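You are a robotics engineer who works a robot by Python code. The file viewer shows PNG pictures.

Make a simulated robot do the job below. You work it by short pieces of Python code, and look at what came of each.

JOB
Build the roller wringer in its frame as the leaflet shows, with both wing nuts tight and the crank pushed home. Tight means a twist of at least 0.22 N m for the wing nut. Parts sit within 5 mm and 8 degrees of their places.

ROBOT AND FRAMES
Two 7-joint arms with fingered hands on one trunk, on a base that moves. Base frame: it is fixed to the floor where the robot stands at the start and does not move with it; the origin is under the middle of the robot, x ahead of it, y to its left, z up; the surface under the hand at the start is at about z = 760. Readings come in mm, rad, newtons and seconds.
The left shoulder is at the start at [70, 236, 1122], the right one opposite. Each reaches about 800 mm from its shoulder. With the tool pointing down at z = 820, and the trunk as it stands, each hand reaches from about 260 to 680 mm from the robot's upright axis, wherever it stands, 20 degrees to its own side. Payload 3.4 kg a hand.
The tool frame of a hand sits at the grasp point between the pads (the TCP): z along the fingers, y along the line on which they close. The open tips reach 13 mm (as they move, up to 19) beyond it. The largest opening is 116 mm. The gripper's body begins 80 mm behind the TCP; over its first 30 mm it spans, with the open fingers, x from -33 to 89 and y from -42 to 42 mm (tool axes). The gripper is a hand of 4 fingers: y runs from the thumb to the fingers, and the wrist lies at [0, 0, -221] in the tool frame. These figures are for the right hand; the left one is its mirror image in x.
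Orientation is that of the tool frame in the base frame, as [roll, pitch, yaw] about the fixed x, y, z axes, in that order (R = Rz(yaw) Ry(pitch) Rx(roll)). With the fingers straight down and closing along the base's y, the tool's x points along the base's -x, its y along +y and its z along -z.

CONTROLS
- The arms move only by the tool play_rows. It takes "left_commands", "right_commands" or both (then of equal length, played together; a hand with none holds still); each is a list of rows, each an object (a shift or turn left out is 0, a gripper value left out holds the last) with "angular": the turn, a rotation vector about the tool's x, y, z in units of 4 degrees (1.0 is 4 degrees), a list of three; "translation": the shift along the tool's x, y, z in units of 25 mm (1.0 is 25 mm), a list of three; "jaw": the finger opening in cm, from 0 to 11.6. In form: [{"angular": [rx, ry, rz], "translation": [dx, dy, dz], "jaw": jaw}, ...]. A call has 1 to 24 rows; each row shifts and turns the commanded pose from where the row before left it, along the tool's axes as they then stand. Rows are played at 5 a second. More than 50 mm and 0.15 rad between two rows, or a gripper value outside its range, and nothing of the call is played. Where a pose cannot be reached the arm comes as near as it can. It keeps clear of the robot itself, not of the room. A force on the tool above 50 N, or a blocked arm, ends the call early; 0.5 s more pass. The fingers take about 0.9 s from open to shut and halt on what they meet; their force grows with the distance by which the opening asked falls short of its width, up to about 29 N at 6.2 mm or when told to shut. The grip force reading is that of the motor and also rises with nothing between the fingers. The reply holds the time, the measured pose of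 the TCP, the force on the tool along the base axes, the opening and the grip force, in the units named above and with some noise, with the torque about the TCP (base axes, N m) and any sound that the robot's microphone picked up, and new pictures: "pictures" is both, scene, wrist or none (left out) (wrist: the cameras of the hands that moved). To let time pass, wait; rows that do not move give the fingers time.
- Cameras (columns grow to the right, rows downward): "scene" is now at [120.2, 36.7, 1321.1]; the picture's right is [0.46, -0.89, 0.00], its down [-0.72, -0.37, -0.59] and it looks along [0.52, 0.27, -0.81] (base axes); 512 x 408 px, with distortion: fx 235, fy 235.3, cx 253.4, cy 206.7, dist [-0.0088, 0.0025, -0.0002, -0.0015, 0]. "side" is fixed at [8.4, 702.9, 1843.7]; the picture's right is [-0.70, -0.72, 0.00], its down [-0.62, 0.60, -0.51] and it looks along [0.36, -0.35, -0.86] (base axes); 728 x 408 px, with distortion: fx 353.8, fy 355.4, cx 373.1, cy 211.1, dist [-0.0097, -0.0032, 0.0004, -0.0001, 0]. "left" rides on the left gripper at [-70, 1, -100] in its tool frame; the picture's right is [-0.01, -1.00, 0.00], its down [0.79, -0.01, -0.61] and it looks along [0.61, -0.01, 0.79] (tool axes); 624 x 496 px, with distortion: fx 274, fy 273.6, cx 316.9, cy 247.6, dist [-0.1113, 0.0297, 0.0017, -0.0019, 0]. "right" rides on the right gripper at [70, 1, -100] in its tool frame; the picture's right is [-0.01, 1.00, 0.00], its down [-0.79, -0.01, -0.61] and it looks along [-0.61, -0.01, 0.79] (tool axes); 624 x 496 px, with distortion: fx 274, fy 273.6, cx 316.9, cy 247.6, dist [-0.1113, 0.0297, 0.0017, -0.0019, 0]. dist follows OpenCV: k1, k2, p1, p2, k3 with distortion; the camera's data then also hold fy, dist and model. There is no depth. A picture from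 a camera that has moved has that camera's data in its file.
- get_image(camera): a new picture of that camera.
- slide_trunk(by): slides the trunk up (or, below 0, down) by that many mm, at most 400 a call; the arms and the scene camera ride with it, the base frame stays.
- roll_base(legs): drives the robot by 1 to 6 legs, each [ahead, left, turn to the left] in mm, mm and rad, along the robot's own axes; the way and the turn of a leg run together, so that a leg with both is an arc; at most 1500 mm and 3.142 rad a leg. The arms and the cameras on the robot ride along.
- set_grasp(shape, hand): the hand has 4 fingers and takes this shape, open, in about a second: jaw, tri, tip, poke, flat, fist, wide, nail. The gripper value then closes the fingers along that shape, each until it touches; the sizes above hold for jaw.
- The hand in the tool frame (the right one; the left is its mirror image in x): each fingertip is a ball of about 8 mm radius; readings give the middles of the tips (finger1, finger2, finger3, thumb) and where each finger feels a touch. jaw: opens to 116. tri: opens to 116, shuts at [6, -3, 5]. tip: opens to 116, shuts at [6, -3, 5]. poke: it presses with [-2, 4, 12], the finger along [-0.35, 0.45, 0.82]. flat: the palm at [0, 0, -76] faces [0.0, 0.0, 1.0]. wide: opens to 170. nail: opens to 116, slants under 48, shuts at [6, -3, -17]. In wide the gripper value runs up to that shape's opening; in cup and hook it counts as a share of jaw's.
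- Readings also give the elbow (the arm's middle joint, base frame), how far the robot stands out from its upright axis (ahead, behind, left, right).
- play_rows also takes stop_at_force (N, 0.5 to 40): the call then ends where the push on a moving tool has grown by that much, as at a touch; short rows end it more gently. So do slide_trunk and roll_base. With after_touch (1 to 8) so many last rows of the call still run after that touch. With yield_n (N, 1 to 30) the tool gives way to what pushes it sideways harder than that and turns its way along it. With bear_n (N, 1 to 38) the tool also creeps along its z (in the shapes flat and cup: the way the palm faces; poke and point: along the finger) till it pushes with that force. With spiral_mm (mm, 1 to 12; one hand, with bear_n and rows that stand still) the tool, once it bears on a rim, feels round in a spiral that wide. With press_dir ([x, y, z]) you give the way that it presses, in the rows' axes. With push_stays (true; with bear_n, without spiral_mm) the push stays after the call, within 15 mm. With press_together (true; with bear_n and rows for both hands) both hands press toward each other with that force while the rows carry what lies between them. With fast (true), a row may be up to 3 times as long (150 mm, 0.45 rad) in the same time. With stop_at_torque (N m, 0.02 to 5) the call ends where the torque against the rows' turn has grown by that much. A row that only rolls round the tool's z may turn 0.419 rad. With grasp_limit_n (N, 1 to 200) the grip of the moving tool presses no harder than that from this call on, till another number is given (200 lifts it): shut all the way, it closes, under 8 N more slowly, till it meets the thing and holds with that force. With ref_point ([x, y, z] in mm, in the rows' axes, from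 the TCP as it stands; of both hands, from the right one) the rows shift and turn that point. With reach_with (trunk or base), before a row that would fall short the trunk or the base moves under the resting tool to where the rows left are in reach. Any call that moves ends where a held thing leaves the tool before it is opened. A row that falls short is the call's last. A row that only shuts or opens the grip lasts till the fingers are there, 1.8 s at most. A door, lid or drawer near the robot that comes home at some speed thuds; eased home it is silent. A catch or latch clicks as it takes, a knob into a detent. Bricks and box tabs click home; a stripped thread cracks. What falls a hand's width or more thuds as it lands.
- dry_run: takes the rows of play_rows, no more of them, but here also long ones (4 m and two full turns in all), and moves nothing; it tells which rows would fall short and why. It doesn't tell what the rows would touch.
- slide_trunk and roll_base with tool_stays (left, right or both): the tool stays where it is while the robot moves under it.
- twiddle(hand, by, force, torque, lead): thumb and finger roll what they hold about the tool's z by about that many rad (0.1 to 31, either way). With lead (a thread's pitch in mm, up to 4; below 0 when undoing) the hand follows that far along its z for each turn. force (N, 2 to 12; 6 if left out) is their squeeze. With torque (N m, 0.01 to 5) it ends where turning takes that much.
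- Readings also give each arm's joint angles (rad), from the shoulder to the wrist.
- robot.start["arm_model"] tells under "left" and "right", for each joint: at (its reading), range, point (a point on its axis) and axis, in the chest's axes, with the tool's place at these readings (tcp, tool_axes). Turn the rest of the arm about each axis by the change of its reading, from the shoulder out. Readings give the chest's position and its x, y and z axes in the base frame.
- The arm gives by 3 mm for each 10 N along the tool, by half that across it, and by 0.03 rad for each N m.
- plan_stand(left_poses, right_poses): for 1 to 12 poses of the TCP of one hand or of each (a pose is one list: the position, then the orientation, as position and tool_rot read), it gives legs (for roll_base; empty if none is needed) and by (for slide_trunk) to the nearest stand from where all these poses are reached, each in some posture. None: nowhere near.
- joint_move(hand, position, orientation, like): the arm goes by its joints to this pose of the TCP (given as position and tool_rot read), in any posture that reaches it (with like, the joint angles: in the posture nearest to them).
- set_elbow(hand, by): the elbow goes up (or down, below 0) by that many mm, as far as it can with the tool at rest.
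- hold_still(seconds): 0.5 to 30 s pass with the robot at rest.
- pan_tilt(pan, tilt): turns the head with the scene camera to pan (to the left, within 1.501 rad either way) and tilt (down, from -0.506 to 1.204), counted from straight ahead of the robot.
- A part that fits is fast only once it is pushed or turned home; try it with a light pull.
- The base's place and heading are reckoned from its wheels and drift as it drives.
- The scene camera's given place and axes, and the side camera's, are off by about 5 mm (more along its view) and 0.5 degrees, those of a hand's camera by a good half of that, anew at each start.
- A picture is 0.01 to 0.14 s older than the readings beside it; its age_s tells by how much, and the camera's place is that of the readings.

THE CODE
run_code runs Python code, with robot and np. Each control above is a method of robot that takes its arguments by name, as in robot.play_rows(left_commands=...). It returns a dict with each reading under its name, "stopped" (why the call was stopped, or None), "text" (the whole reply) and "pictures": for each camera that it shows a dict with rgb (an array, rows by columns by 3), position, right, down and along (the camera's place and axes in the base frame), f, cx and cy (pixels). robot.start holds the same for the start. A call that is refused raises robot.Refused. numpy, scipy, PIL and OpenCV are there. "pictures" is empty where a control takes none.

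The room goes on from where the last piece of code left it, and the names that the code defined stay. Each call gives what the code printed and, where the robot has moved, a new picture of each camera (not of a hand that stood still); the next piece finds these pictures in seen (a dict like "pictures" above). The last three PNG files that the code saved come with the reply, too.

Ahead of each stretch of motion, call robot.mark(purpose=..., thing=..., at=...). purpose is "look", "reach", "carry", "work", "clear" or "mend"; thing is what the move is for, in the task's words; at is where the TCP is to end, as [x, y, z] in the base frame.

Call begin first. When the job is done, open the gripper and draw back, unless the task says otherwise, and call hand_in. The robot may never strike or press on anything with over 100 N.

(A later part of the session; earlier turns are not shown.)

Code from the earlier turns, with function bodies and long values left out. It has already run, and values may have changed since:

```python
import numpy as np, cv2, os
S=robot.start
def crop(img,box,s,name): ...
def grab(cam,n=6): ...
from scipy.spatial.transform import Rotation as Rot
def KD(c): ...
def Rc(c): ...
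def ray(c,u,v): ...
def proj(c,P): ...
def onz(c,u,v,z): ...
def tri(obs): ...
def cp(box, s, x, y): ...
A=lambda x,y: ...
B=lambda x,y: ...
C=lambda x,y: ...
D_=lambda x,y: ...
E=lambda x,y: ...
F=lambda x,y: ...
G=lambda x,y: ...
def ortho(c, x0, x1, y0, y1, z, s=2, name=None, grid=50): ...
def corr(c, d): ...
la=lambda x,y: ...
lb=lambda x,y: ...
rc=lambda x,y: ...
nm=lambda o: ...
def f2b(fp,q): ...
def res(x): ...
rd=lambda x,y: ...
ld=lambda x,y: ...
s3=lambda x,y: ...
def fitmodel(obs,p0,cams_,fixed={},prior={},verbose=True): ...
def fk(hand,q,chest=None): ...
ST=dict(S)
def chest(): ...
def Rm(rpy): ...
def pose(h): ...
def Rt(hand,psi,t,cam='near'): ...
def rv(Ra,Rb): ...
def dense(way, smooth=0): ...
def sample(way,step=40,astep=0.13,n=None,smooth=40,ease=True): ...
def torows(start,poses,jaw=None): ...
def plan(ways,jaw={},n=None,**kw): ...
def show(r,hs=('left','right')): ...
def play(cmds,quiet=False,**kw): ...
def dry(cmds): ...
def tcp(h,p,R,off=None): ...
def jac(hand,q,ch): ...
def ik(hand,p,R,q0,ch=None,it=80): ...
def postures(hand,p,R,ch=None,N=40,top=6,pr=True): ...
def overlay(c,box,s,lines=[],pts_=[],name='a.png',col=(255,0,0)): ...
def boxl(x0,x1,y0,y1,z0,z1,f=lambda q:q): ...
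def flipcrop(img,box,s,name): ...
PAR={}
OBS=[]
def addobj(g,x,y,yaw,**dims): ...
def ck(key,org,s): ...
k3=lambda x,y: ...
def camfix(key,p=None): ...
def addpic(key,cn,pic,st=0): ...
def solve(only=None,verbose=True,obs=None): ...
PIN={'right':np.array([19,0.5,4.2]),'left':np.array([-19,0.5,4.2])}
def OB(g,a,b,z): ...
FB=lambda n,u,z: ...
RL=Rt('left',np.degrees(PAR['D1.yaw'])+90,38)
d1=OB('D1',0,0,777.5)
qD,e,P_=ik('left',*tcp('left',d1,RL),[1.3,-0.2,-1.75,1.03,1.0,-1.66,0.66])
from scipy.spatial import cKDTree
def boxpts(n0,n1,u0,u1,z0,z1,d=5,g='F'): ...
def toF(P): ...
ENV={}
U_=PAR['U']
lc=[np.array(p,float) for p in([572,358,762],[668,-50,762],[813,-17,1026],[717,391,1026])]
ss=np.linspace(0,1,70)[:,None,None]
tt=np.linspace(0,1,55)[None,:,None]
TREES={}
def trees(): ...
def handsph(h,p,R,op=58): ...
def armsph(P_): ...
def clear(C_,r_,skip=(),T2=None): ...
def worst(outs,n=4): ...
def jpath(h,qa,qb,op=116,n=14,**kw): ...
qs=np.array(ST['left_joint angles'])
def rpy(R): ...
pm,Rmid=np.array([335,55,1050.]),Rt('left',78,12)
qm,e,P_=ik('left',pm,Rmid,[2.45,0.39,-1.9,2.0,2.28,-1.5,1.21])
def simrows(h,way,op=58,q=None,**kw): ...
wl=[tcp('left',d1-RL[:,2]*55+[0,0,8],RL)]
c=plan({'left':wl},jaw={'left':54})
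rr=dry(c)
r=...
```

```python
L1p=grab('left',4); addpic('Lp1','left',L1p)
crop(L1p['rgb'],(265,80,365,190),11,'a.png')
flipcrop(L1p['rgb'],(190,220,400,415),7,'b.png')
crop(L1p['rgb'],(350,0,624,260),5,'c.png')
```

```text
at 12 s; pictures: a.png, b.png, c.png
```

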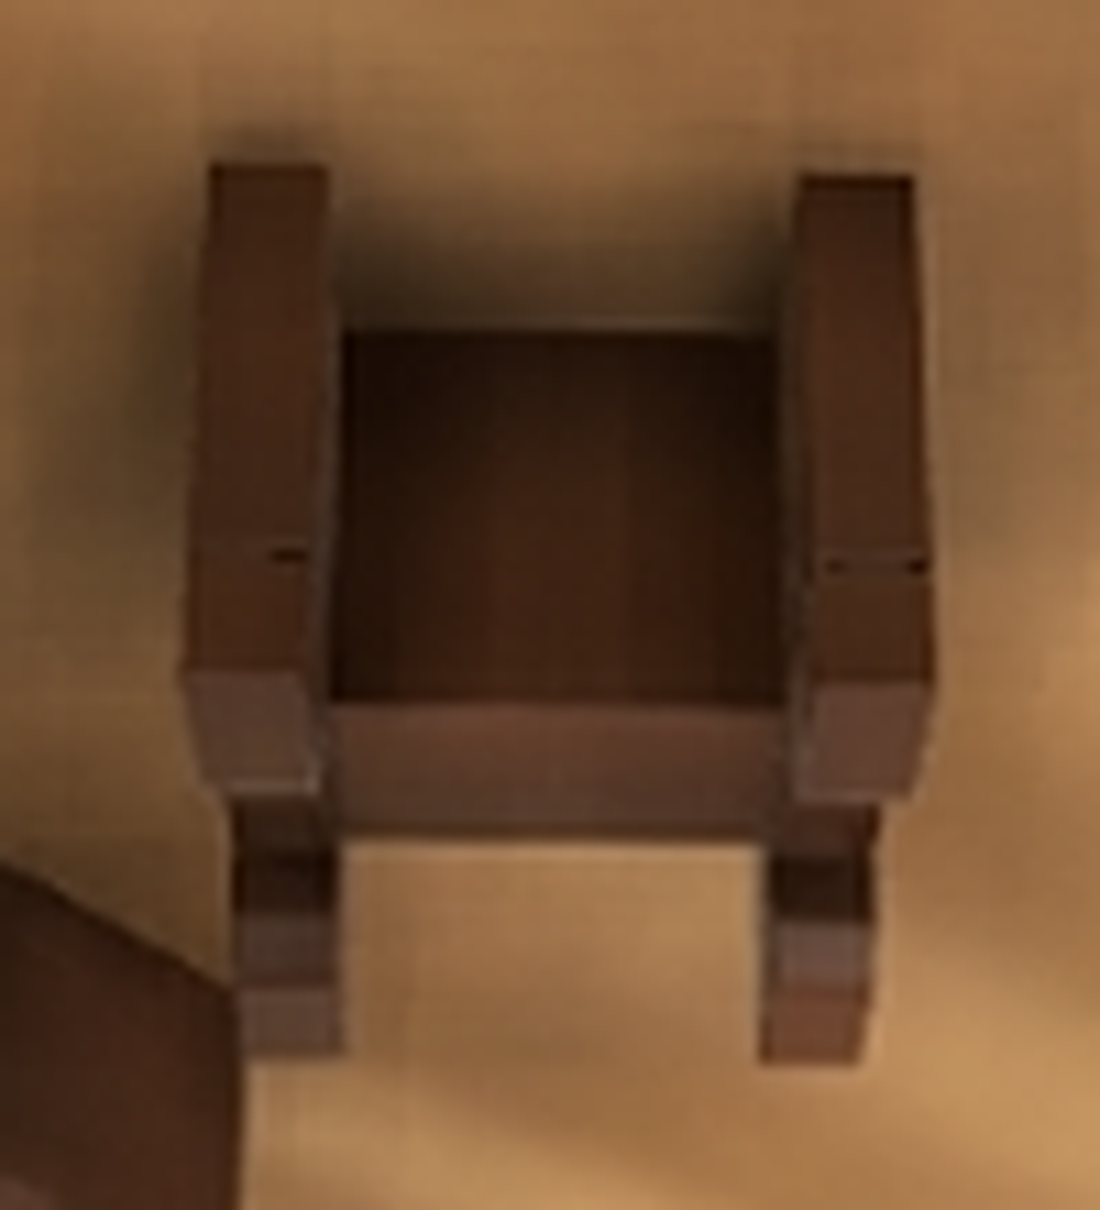

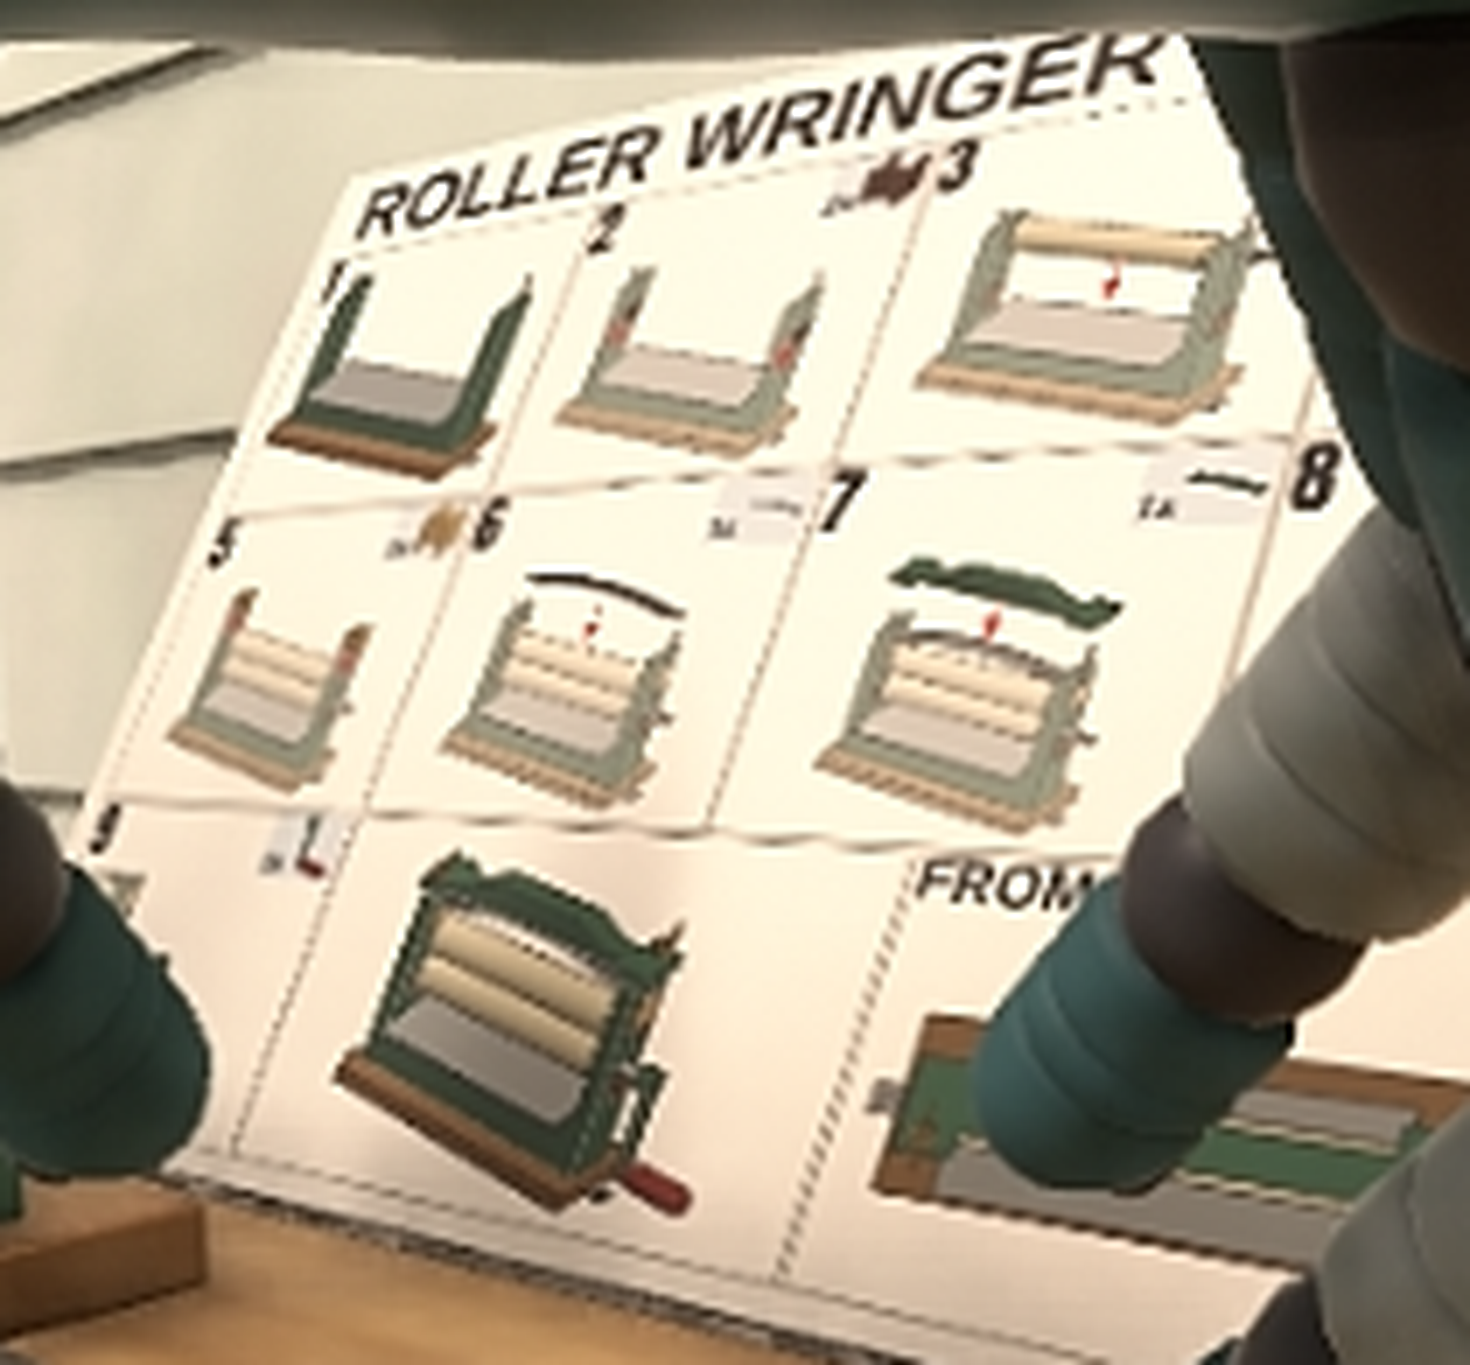

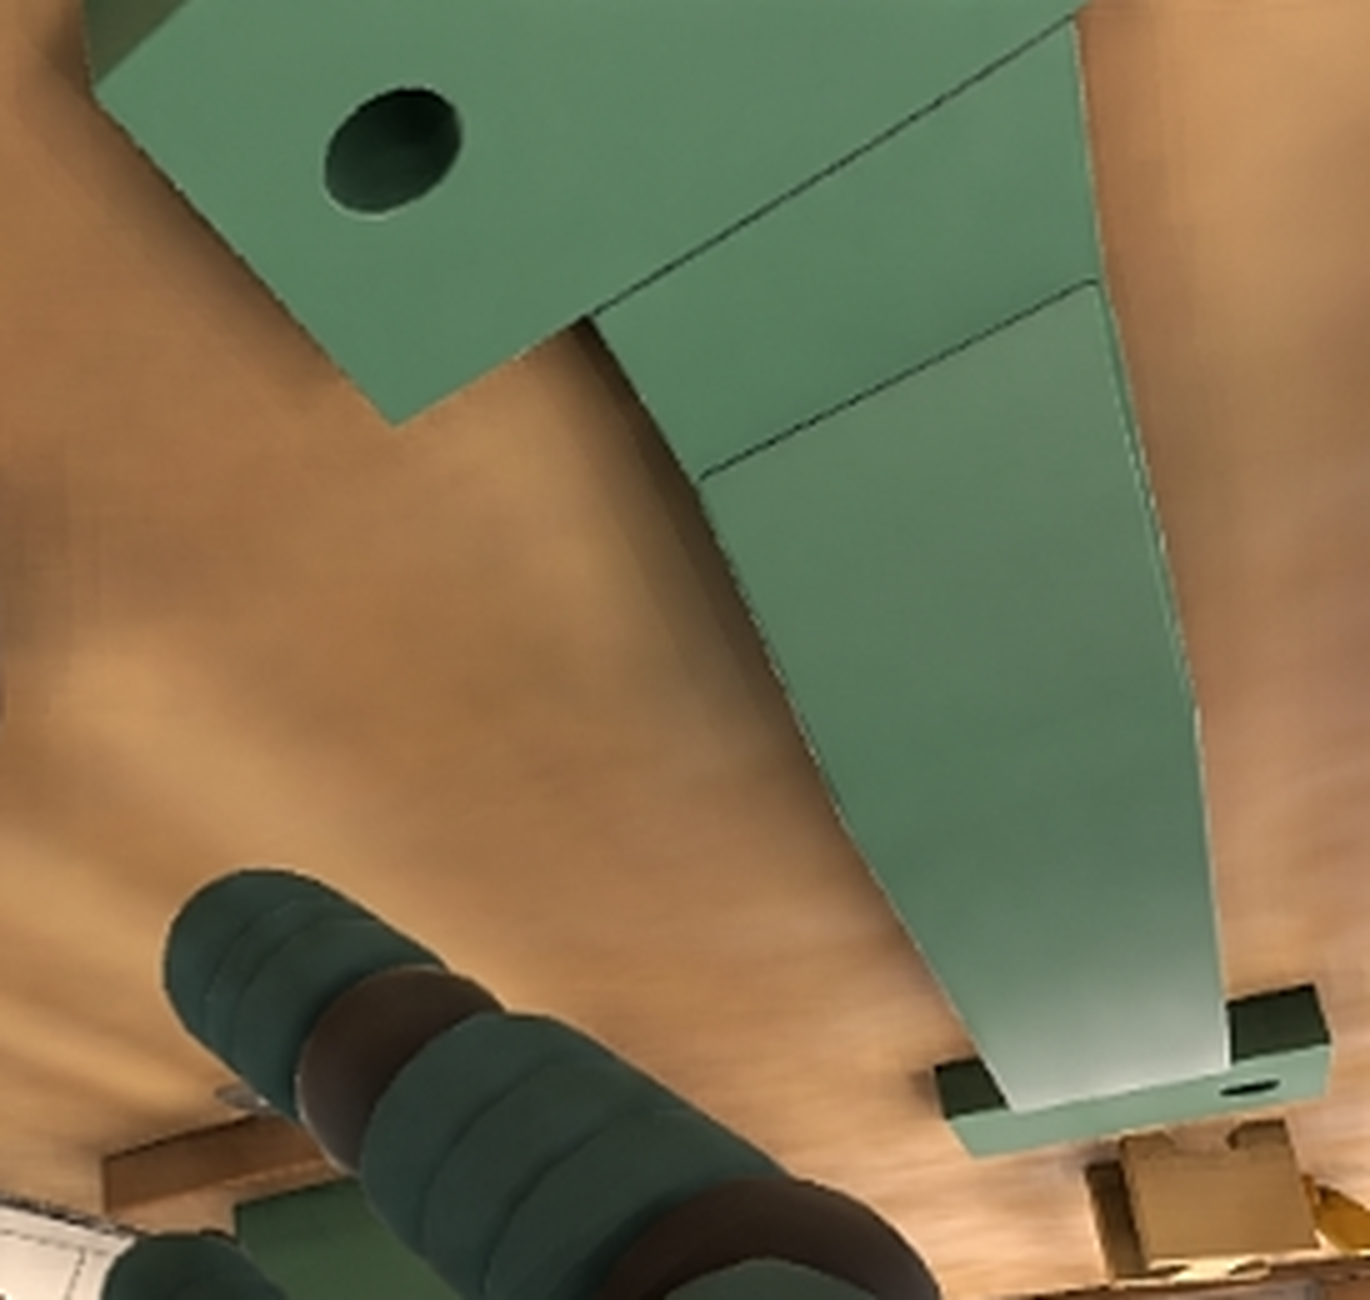

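```python
k=ck('Lp1',(265,80),11)
for xy,e in [((210,165),'a,-b,z0'),((330,166),'a-ft,-b,z0'),((800,175),'-a+ft,-b,z0'),((916,177),'-a,-b,z0'),((183,668),'a,-b,H'),((305,671),'a-ft,-b,H'),((810,680),'-a+ft,-b,H'),((935,682),'-a,-b,H'),
 ((245,1057),'a,b,H'),((347,1058),'a-ft,b,H'),((758,1064),'-a+ft,b,H'),((860,1064),'-a,b,H'),((345,330),'a-ft,-w,z0'),((782,337),'-a+ft,-w,z0'),((330,702),'a-ft,-w,h'),((785,708),'-a+ft,-w,h'),((342,838),'a-ft,w,h'),((765,845),'-a+ft,w,h')]: OBS.append((k(*xy),'D1',e,0.4))
k=ck('Lp1',(350,0),5)
OBS+=[(k(393,152),None,'barholeR_x,barholeR_y,barholeR_z',0.6),(k(96,95),None,'barcornerFR_x,barcornerFR_y,barcornerFR_z',0.6),(k(395,427),None,'barcornerFRi_x,barcornerFRi_y,barcornerFRi_z',0.6)]
PAR.update(barholeL_x=311,barholeL_y=253,barholeL_z=775)
OBS+=[(k(1250,1087),None,'barholeL_x,barholeL_y,barholeL_z',0.5),(nm(B(115,493)),None,'barholeL_x,barholeL_y,barholeL_z',0.5),(('left',397,154),None,'barholeL_x,barholeL_y,barholeL_z',0.7)]
for kk in ['barholeR','barcornerFR','barcornerFRi','barcornerNRi','barcornerNR','barholeL']:
    PAR.pop(kk+'_z')
PAR['barz']=775
OBS=[(o,g,(e.rsplit(',',1)[0]+',barz') if e.startswith('bar') else e,s) for o,g,e,s in OBS]
PAR.pop('e')
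solve();
def tipcircles(h,c,st=None):
    st=st or ST; p,R=np.array(st[h+'_position']),Rm(st[h+'_tool_rot']); L=[]
    for t in st[h+'_fingertips']:
        P=p+R@np.array(t); d=P-c['position']; d/=np.linalg.norm(d); e1=np.cross(d,[0.3,0.2,1]); e1/=np.linalg.norm(e1); e2=np.cross(d,e1)
        L.append([P+8*(np.cos(a)*e1+np.sin(a)*e2) for a in np.linspace(0,2*np.pi,17)])
    return L
overlay(camfix('Lp1'),(190,150,450,310),5.5,tipcircles('left',camfix('Lp1')),name='a.png');
overlay(camfix('R1'),(190,150,450,310),5.5,tipcircles('right',camfix('R1')),name='b.png');
```

```text
{'F.x': 459.9, 'F.y': 365.2, 'F.yaw': 0.226, 'U': 165.2, 't': 11.3, 'W': 31.6, 's': 7.3, 'ch': 2.8, 'cv': 4.6, 'zt': 991.2, 'zs': 861.3, 'zb': 779.5, 'ns': 20.7, 'zst': 1019.7, 'pn': 59.4, 'pu': 145.6, 'pz0': 834.0, 'pn1': 44.1, 'pz1': 842.7, 'nutL_x': 264.7, 'nutL_y': 426.9, 'nutL_z': 769.5, 'nutR_x': 754.0, 'nutR_y': -96.1, 'nutR_z': 771.9, 'springN_x': 370.2, 'springN_y': -263.6, 'springN_z': 762.8, 'springF_x': 715.6, 'springF_y': -171.2, 'springF_z': 764.4, 'roll1_near_end_x': 180.5, 'roll1_near_end_y': 615.8, 'roll1_near_end_z': 799.7, 'handle_end_x': 660.2, 'handle_end_y': 437.7, 'handle_end_z': 774.4, 'screwR_x': 504.1, 'screwR_y': 167.8, 'screwR_z': 764.3, 'barholeR_x': 419.0, 'barholeR_y': -58.6, 'barcornerFR_x': 435.7, 'barcornerFR_y': -74.8, 'barcornerFRi_x': 426.1, 'barcornerFRi_y': -31.9, 'barcornerNRi_x': 361.0, 'barcornerNRi_y': -46.4, 'barcornerNR_x': 371.1, 'barcornerNR_y': -88.1, 'D1.x': 491.9, 'D1.y': -31.1, 'D1.yaw': -0.644, 'D2.x': 566.2, 'D2.y': -10.7, 'D2.yaw': 0.048, 'L1.x': 410.0, 'L1.y': -168.8, 'L1.yaw': 0.188, 'L2.x': 299.9, 'L2.y': 358.5, 'L2.yaw': 1.448, 'a': 17.3, 'b': 17.7, 'ft': 5.7, 'H': 791.2, 'h': 784.4, 'z0': 761.1, 'w': 6.1, 'HL': 796.3, 'barholeL_x': 307.5, 'barholeL_y':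 254.2, 'barz': 774.3}
scene [-0.46  3.16  3.22] [ 0.32 -0.38 -0.3 ]
left [0.13 0.94 2.9 ] [-0.25  0.04  0.01]
right [ 1.87 -1.02 -2.11] [ 0.11  0.07 -0.18]
side [ 1.1  -2.7   0.32] [ 0.04  0.22 -0.24]
left rms 0.46 [('F', '-s,U-t,zs', [0.1, 1.6])]
right rms 0.40 []
scene rms 0.34 []
side rms 0.27 []
R1 rms 0.26 []
Lp1 rms 0.25 []
at 12 s; pictures: a.png, b.png
```

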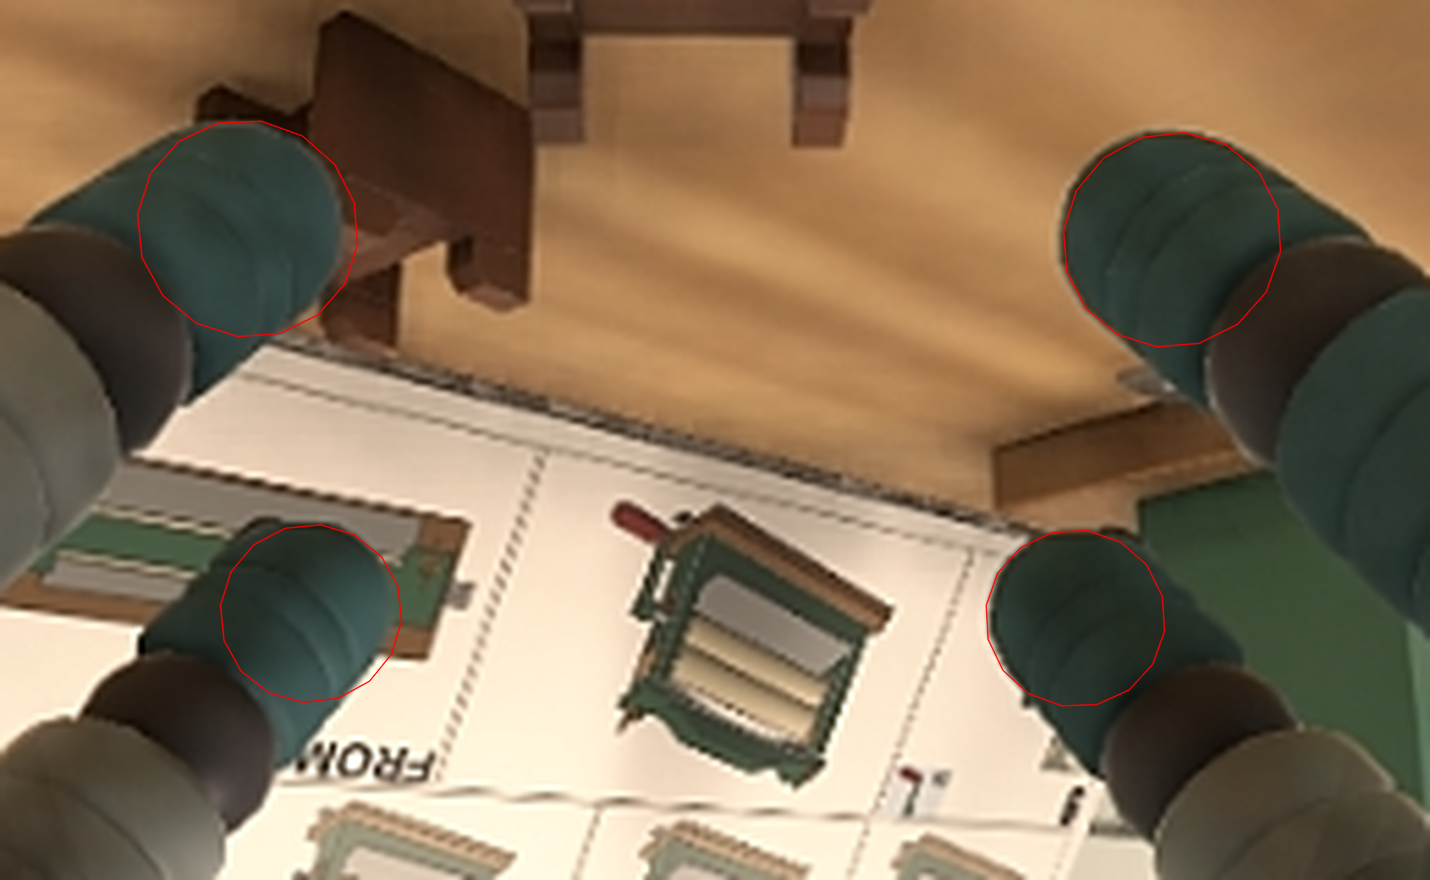

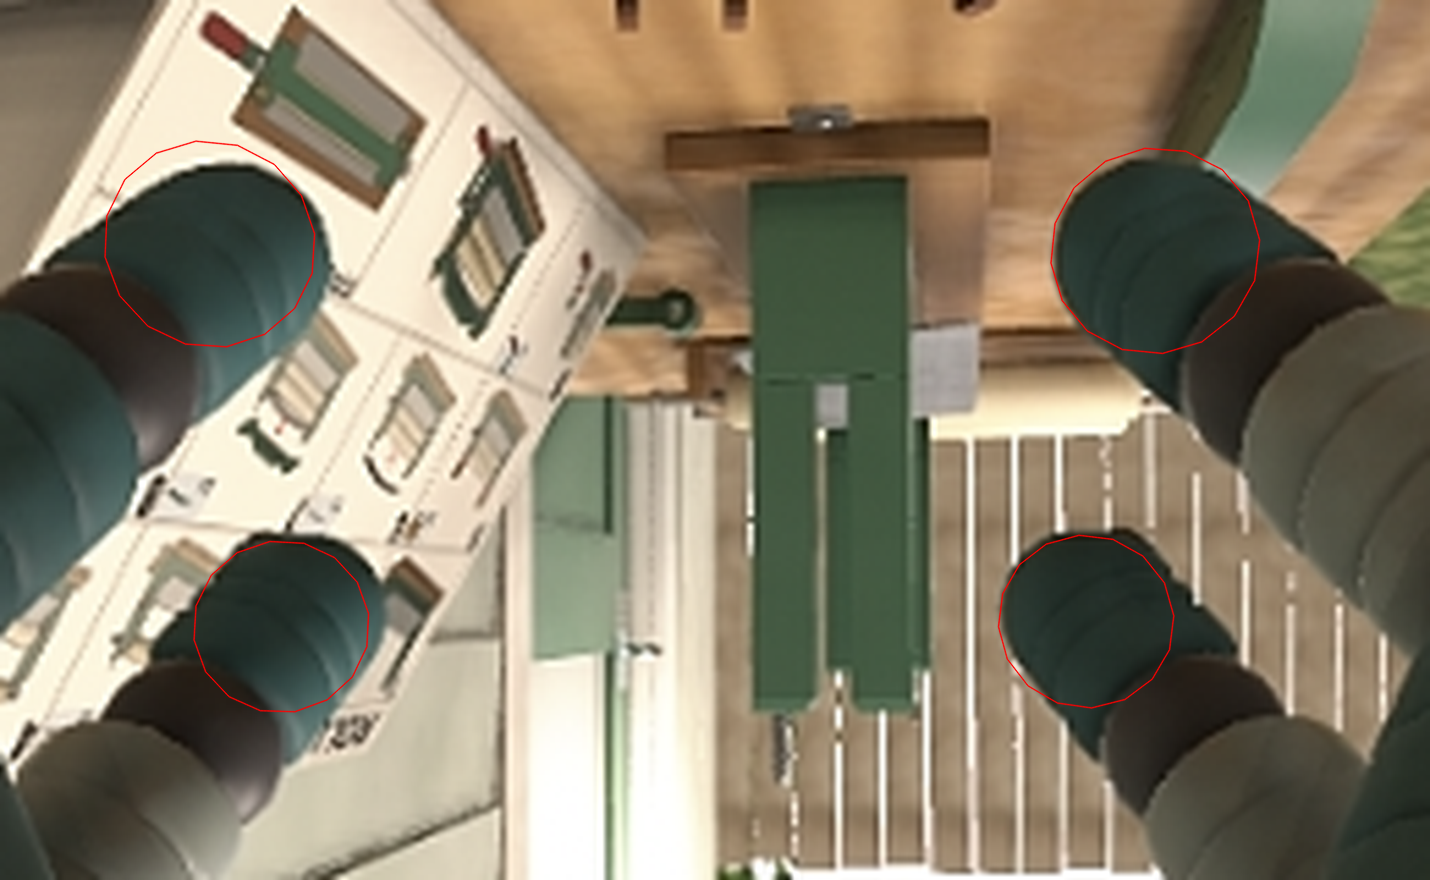

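```python
RL=Rt('left',np.degrees(PAR['D1.yaw'])+90,38); d1=OB('D1',0,0,777.0)
robot.mark(purpose='reach',thing='near dark bearing block',at=tcp('left',d1,RL)[0].round().tolist())
c=plan({'left':[tcp('left',d1,RL)]},step=22); rr=dry(c)
if 'every row' in rr['text']:
    r=play(c)
    p,R=pose('left'); print('pinch',p+R@PIN['left'],'want',d1)
    if np.linalg.norm(p+R@PIN['left']-d1)<2.5:
        r=play({'left_commands':[{'jaw':3.1}]},grasp_limit_n=12); print(r['text'])
```

```text
4 rows; every row is in reach
left fingertips at the last pose, as now bent (base frame): [[518.0, -52.0, 779.0], [536.0, -28.0, 802.0], [481.0, 13.0, 802.0], [463.0, -10.0, 779.0]]
t 13.4 stopped: None
left p [498.8, -20.7, 792.4] rpy [-180.   -37.5   52.9] F [-0.9, 0.0, 0.2] M [0.0, 0.0, 0.01] open 53.3 g 0.0
   q [1.517, -0.279, -2.058, 1.094, 1.264, -1.585, 0.808] elbow [324.9, 136.2, 1094.4]
  > left joints allow a turn about the tool's z of: [3.84, -2.269]
pinch [491.66 -30.98 777.49] want [491.87 -31.06 777.  ]
t 15.1 stopped: None
left p [498.6, -20.9, 792.5] rpy [-180.   -37.5   52.9] F [0.0, -1.0, -0.3] M [-0.04, 0.01, 0.0] open 27.9 g 2.0
   q [1.517, -0.279, -2.058, 1.094, 1.265, -1.585, 0.808] elbow [324.9, 136.2, 1094.4]
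  > left_mean force: [0.13, 0.03, 0.01]
  > left_touch: [[-18.6, 17.8, 5.4], -, -, [-18.3, -17.8, 5.6]]
  > right_mean force: [0.01, -0.15, 0.05]
  > left joints allow a turn about the tool's z of: [3.84, -2.269]
time: 15.1
left_position: [498.6, -20.9, 792.5]
left_tool_rot: [-3.141, -0.655, 0.924]
left_force: [0.0, -1.0, -0.3]
left_mean force: [0.13, 0.03, 0.01]
left_moment: [-0.04, 0.01, 0.0]
left_opening: 27.9
left_grasp_force: 2.0
left_shape: jaw
left_fingertips: [[-19.7, 24.6, 5.9], [19.5, 14.8, 3.3], [18.6, -13.6, 2.9], [-19.0, -23.6, 5.2]]
left_touch: [[-18.6, 17.8, 5.4], -, -, [-18.3, -17.8, 5.6]]
left_joint angles: [1.517, -0.279, -2.058, 1.094, 1.265, -1.585, 0.808]
left_elbow: [324.9, 136.2, 1094.4]
right_position: [576.8, -269.9, 938.6]
right_tool_rot: [-3.141, 0.877, -1.518]
right_force: [0.2, -0.7, -0.4]
right_mean force: [0.01, -0.15, 0.05]
right_moment: [0.0, -0.02, 0.0]
right_opening: 57.5
right_grasp_force: 0.0
right_shape: tip
right_fingertips: [[18.7, 37.4, 4.1], [-18.8, 37.4, 3.7], [-19.3, -37.0, 4.1], [19.5, -36.1, 4.4]]
right_joint angles: [1.555, 0.805, -1.71, 0.819, -0.599, 1.525, -0.119]
right_elbow: [278.0, -415.7, 1115.2]
left joints allow a turn about the tool's z of: [3.84, -2.269]
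trunk travel left (down, up): [-628.0, 312.0]
robot x, y, heading: [0.5, -4.7, 0.001]
stands out: [646.0, 263.0, 299.0, 493.0]
chest position: [3.8, -2.1, 1121.5]
chest axes: [[1.0, 0.0, -0.0032], [0.0, 1.0, 0.0018], [0.0032, -0.0018, 1.0]]
head pan, tilt: [0.476, 0.939]
at 15 s; pictures: scene, left, side
```

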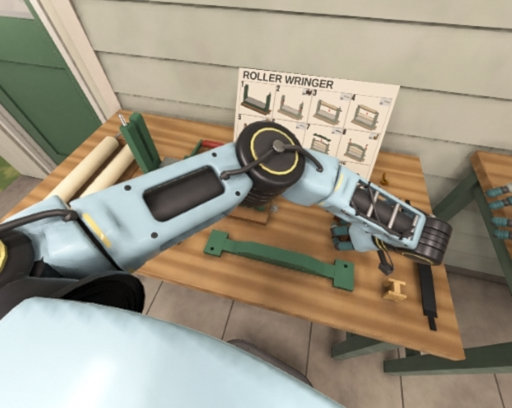

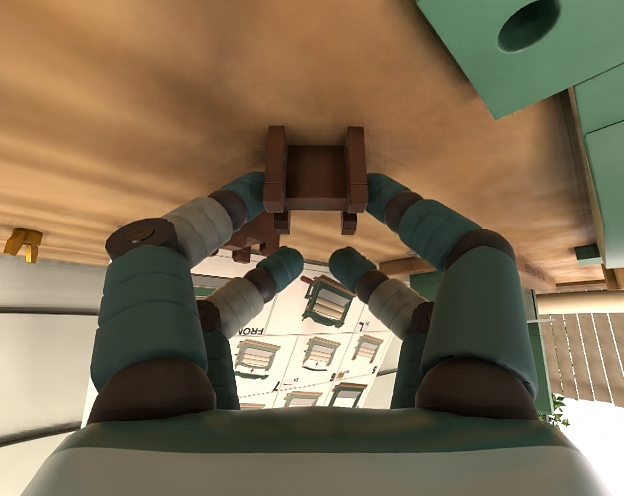

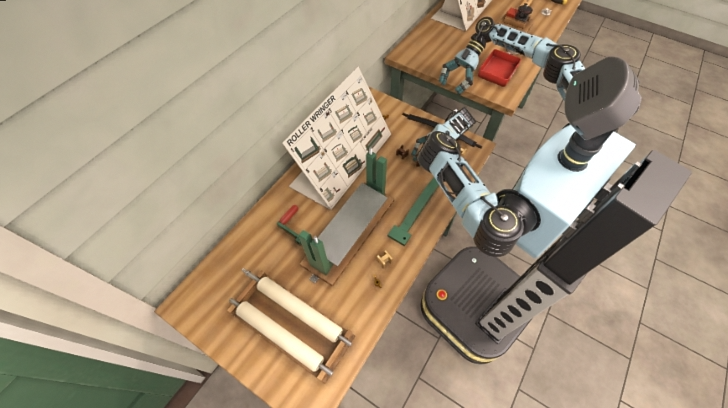

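```python
r=robot.hold_still(seconds=0.5); ST.update(r)
print({k:r[k] for k in r if k.startswith('left') and ('finger' in k or 'open' in k or 'grasp' in k or 'touch' in k)})
```

```text
{'left_opening': 29.0, 'left_grasp_force': 0.9, 'left_fingertips': [[-19.4, 24.5, 5.1], [18.5, 19.7, 3.6], [19.3, -20.7, 3.5], [-19.3, -23.6, 4.7]], 'left_touch': [[-18.9, 18.2, 4.7], None, None, [-19.4, -16.6, 5.3]]}
at 16 s; pictures: scene, side
```

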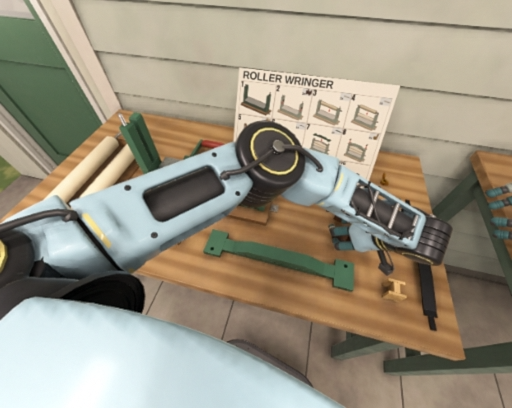

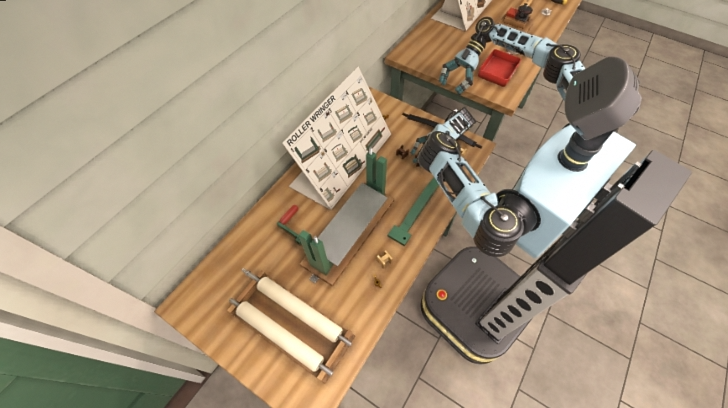

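```python
def fing(r,h): print(r['time'],'open',r[h+'_opening'],'g',r[h+'_grasp_force'],r[h+'_fingertips'],r.get(h+'_touch'))
for i in range(3):
    r=robot.hold_still(seconds=0.5); ST.update(r); fing(r,'left')
```

```text
16.1 open 31.3 g 5.1 [[-18.5, 22.9, 5.1], [19.3, 20.6, 3.2], [19.3, -20.7, 3.5], [-19.3, -23.6, 4.7]] [[-18.9, 17.5, 4.5], None, None, [-19.0, -17.1, 4.2]]
16.6 open 29.0 g 1.5 [[-18.5, 22.9, 5.1], [18.4, 17.9, 4.3], [19.3, -17.7, 3.9], [-19.3, -22.7, 4.4]] [[-18.9, 17.8, 4.7], None, None, [-19.1, -17.1, 4.8]]
17.1 open 30.9 g 0.6 [[-18.5, 22.9, 5.1], [19.7, 20.4, 3.8], [18.8, -21.1, 3.7], [-18.6, -23.9, 5.2]] [[-19.3, 17.7, 5.2], None, None, [-19.1, -16.8, 3.9]]
at 17 s; pictures: scene, side
```

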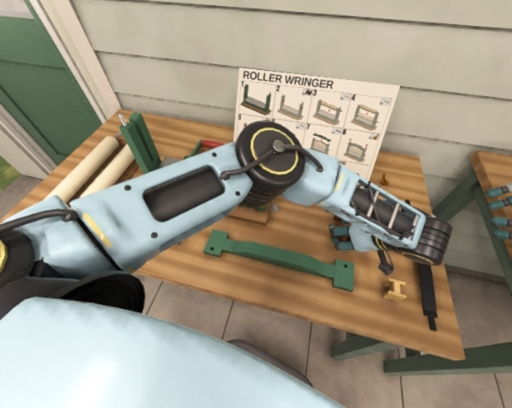

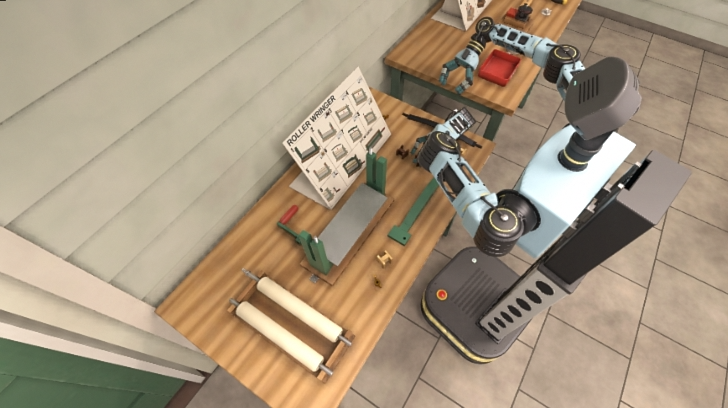

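```python
c=camfix('R1'); p0,R0=np.array(S['left_position']),Rm(S['left_tool_rot'])
for nme,xy in dict(cam_low=(258,1224),cam_out=(228,1260),cam_top=(253,1288),br_low=(310,1243),br_top=(310,1261),con_low=(510,1207),con_top=(510,1270),body_corner=(345,1200),palm=(425,1225)).items():
    o,d=ray(c,*cp((295,165),6,*xy)); P=o+d*(405.3-o[1])/d[1]; print(nme,R0.T@(P-p0))
yD=np.degrees(PAR['D1.yaw'])+90
RL=Rt('left',yD,0); d1=OB('D1',0,9,777.0)
print(tcp('left',d1,RL)[0])
simrows('left',[tcp('left',d1+[0,0,2],RL)],op=50,skip=('D1',))
dry(plan({'left':[tcp('left',d1,RL)]}));
```

```text
cam_low [-77.64  -0.14 -95.51]
cam_out [ -92.39   -0.17 -113.06]
cam_top [ -80.04   -0.13 -127.54]
br_low [ -51.91   -0.07 -105.92]
br_top [ -51.88   -0.07 -114.97]
con_low [ 48.37   0.18 -91.87]
con_top [  48.67    0.2  -123.85]
body_corner [-34.62  -0.04 -84.98]
palm [  5.44   0.07 -99.1 ]
[508.3   -8.38 781.2 ]
left sim: ikerr 0.000 [('D2', -7), ('table', 7), ('bar', 26), ('L1', 34), ('postR', 48)] q [ 1.45  0.12 -1.78  1.17  1.54 -1.31  0.43] elbow [ 343.  236. 1082.]
7 rows; every row is in reach
left fingertips at the last pose, as now bent (base frame): [[515.0, -38.0, 778.0], [536.0, -6.0, 779.0], [502.0, 19.0, 779.0], [477.0, -9.0, 777.0]]
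at 17 s; pictures: scene, side
```

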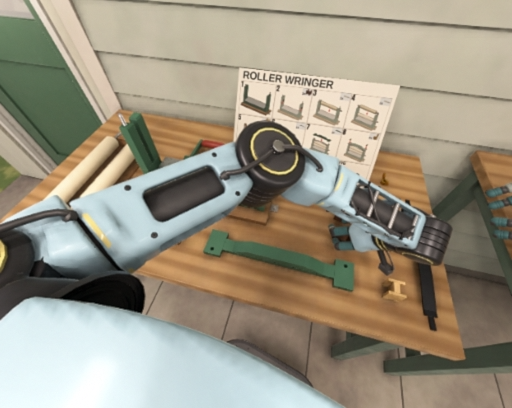

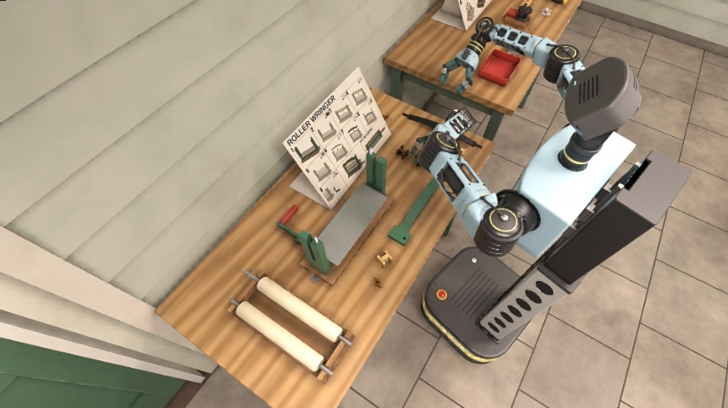

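```python
PINF={'right':np.array([-19,0.3,4.5]),'left':np.array([19,0.3,4.5])}
ENV['bar']=np.r_[boxpts(-168,-138,-400,-80,762,790)]
bc=np.array([[PAR['barcorner%s_x'%k],PAR['barcorner%s_y'%k],774.3] for k in('FR','FRi','NRi','NR')])
s1=np.linspace(0,1,25)[:,None,None]; s2=np.linspace(0,1,35)[None,:,None]
ENV['barend']=((bc[0]*(1-s1)+bc[1]*s1)*(1-s2)+(bc[3]*(1-s1)+bc[2]*s1)*s2).reshape(-1,3); trees()
RL=Rt('left',yD,0); d1=OB('D1',0,-8.5,781.5)
way=[tcp('left',OB('D1',0,-18,784),Rt('left',yD,20)),tcp('left',d1,RL,PINF['left'])]
simrows('left',way,op=44,skip=('D1',))
robot.mark(purpose='mend',thing='near dark bearing block',at=way[-1][0].round().tolist())
c=plan({'left':way},astep=0.12); c['left_commands']=[{'jaw':4.4}]+c['left_commands']
rr=dry(c)
if 'every row' in rr['text']:
    r=play(c); fing(r,'left')
    p,R=pose('left'); print('pinch',p+R@PINF['left'],'want',d1)
```

```text
left sim: ikerr 0.000 [('barend', 4), ('table', 9), ('D2', 11), ('bar', 15), ('L1', 33)] q [ 1.44  0.03 -1.77  1.21  1.52 -1.33  0.56] elbow [ 342.  212. 1081.]
8 rows; every row is in reach
left fingertips at the last pose, as now bent (base frame): [[483.0, -83.0, 782.0], [503.0, -51.0, 783.0], [469.0, -25.0, 783.0], [444.0, -54.0, 782.0]]
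t 19.9 stopped: None
left p [475.2, -52.9, 788.1] rpy [180.   -0.2  53. ] F [0.0, 0.1, -0.2] M [0.0, 0.03, -0.03] open 42.7 g 0.1
   q [1.429, 0.024, -1.752, 1.215, 1.494, -1.349, 0.565] elbow [341.4, 214.5, 1079.2]
  > left joints allow a turn about the tool's z of: [3.491, -2.443]
19.9 open 42.7 g 0.1 [[-18.9, 30.1, 4.6], [19.8, 30.6, 4.8], [18.7, -29.7, 5.3], [-18.9, -29.8, 4.8]] None
pinch [486.88 -37.9  783.66] want [486.77 -37.86 781.5 ]
at 20 s; pictures: scene, left, side
```

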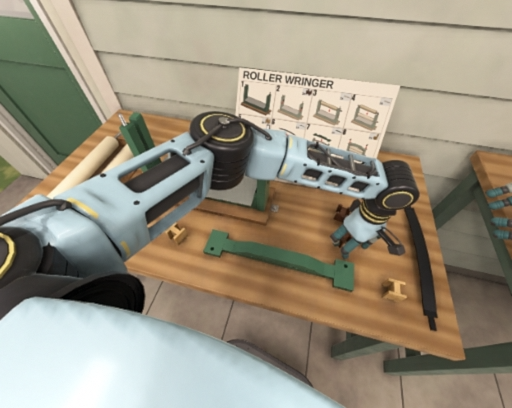

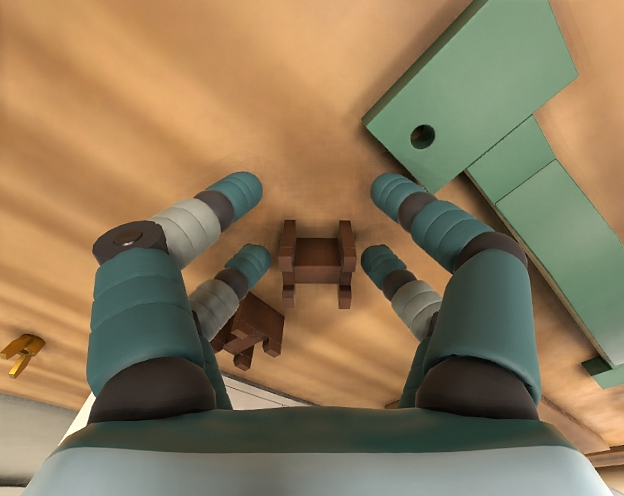

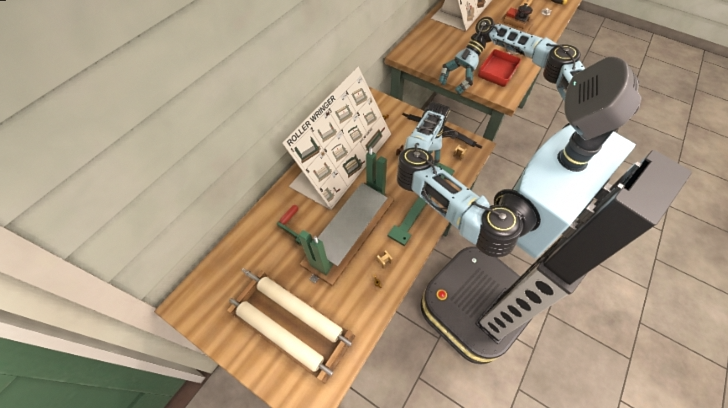

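```python
r=play({'left_commands':[{'translation':[0,0,3/25]},{'jaw':2.0}]},grasp_limit_n=12); fing(r,'left')
Lp2=grab('left',3); addpic('Lp2','left',Lp2); STp2=dict(ST)
def blockl(g,top='H'):
    f=lambda q:OB(g,*q); a,b,ft,w=[PAR[k] for k in('a','b','ft','w')]; z0=PAR['z0']; H=PAR[top]
    return boxl(a-ft,a,-b,b,z0,H,f)+boxl(-a,-a+ft,-b,b,z0,H,f)+boxl(-a+ft,a-ft,-w,w,z0,PAR['h'] if top=='H' else H,f)
overlay(camfix('Lp2'),(245,170,395,330),8,blockl('D1')+blockl('D2'),name='a.png');
```

```text
t 21.9 stopped: None
left p [474.8, -52.2, 785.7] rpy [179.9  -0.2  53. ] F [1.1, -0.1, 3.5] M [0.04, -0.07, -0.04] open 19.6 g 0.2
   q [1.426, 0.024, -1.752, 1.215, 1.491, -1.346, 0.567] elbow [338.4, 214.5, 1079.8]
  > left_touch: [-, [17.7, 17.9, 6.0], [19.3, -17.1, 5.6], -]
  > left joints allow a turn about the tool's z of: [3.491, -2.443]
21.9 open 19.6 g 0.2 [[-19.1, 17.1, 5.2], [20.2, 23.8, 5.6], [19.3, -22.9, 6.3], [-19.1, -17.0, 5.4]] [None, [17.7, 17.9, 6.0], [19.3, -17.1, 5.6], None]
at 22 s; pictures: scene, left, side, a.png
```

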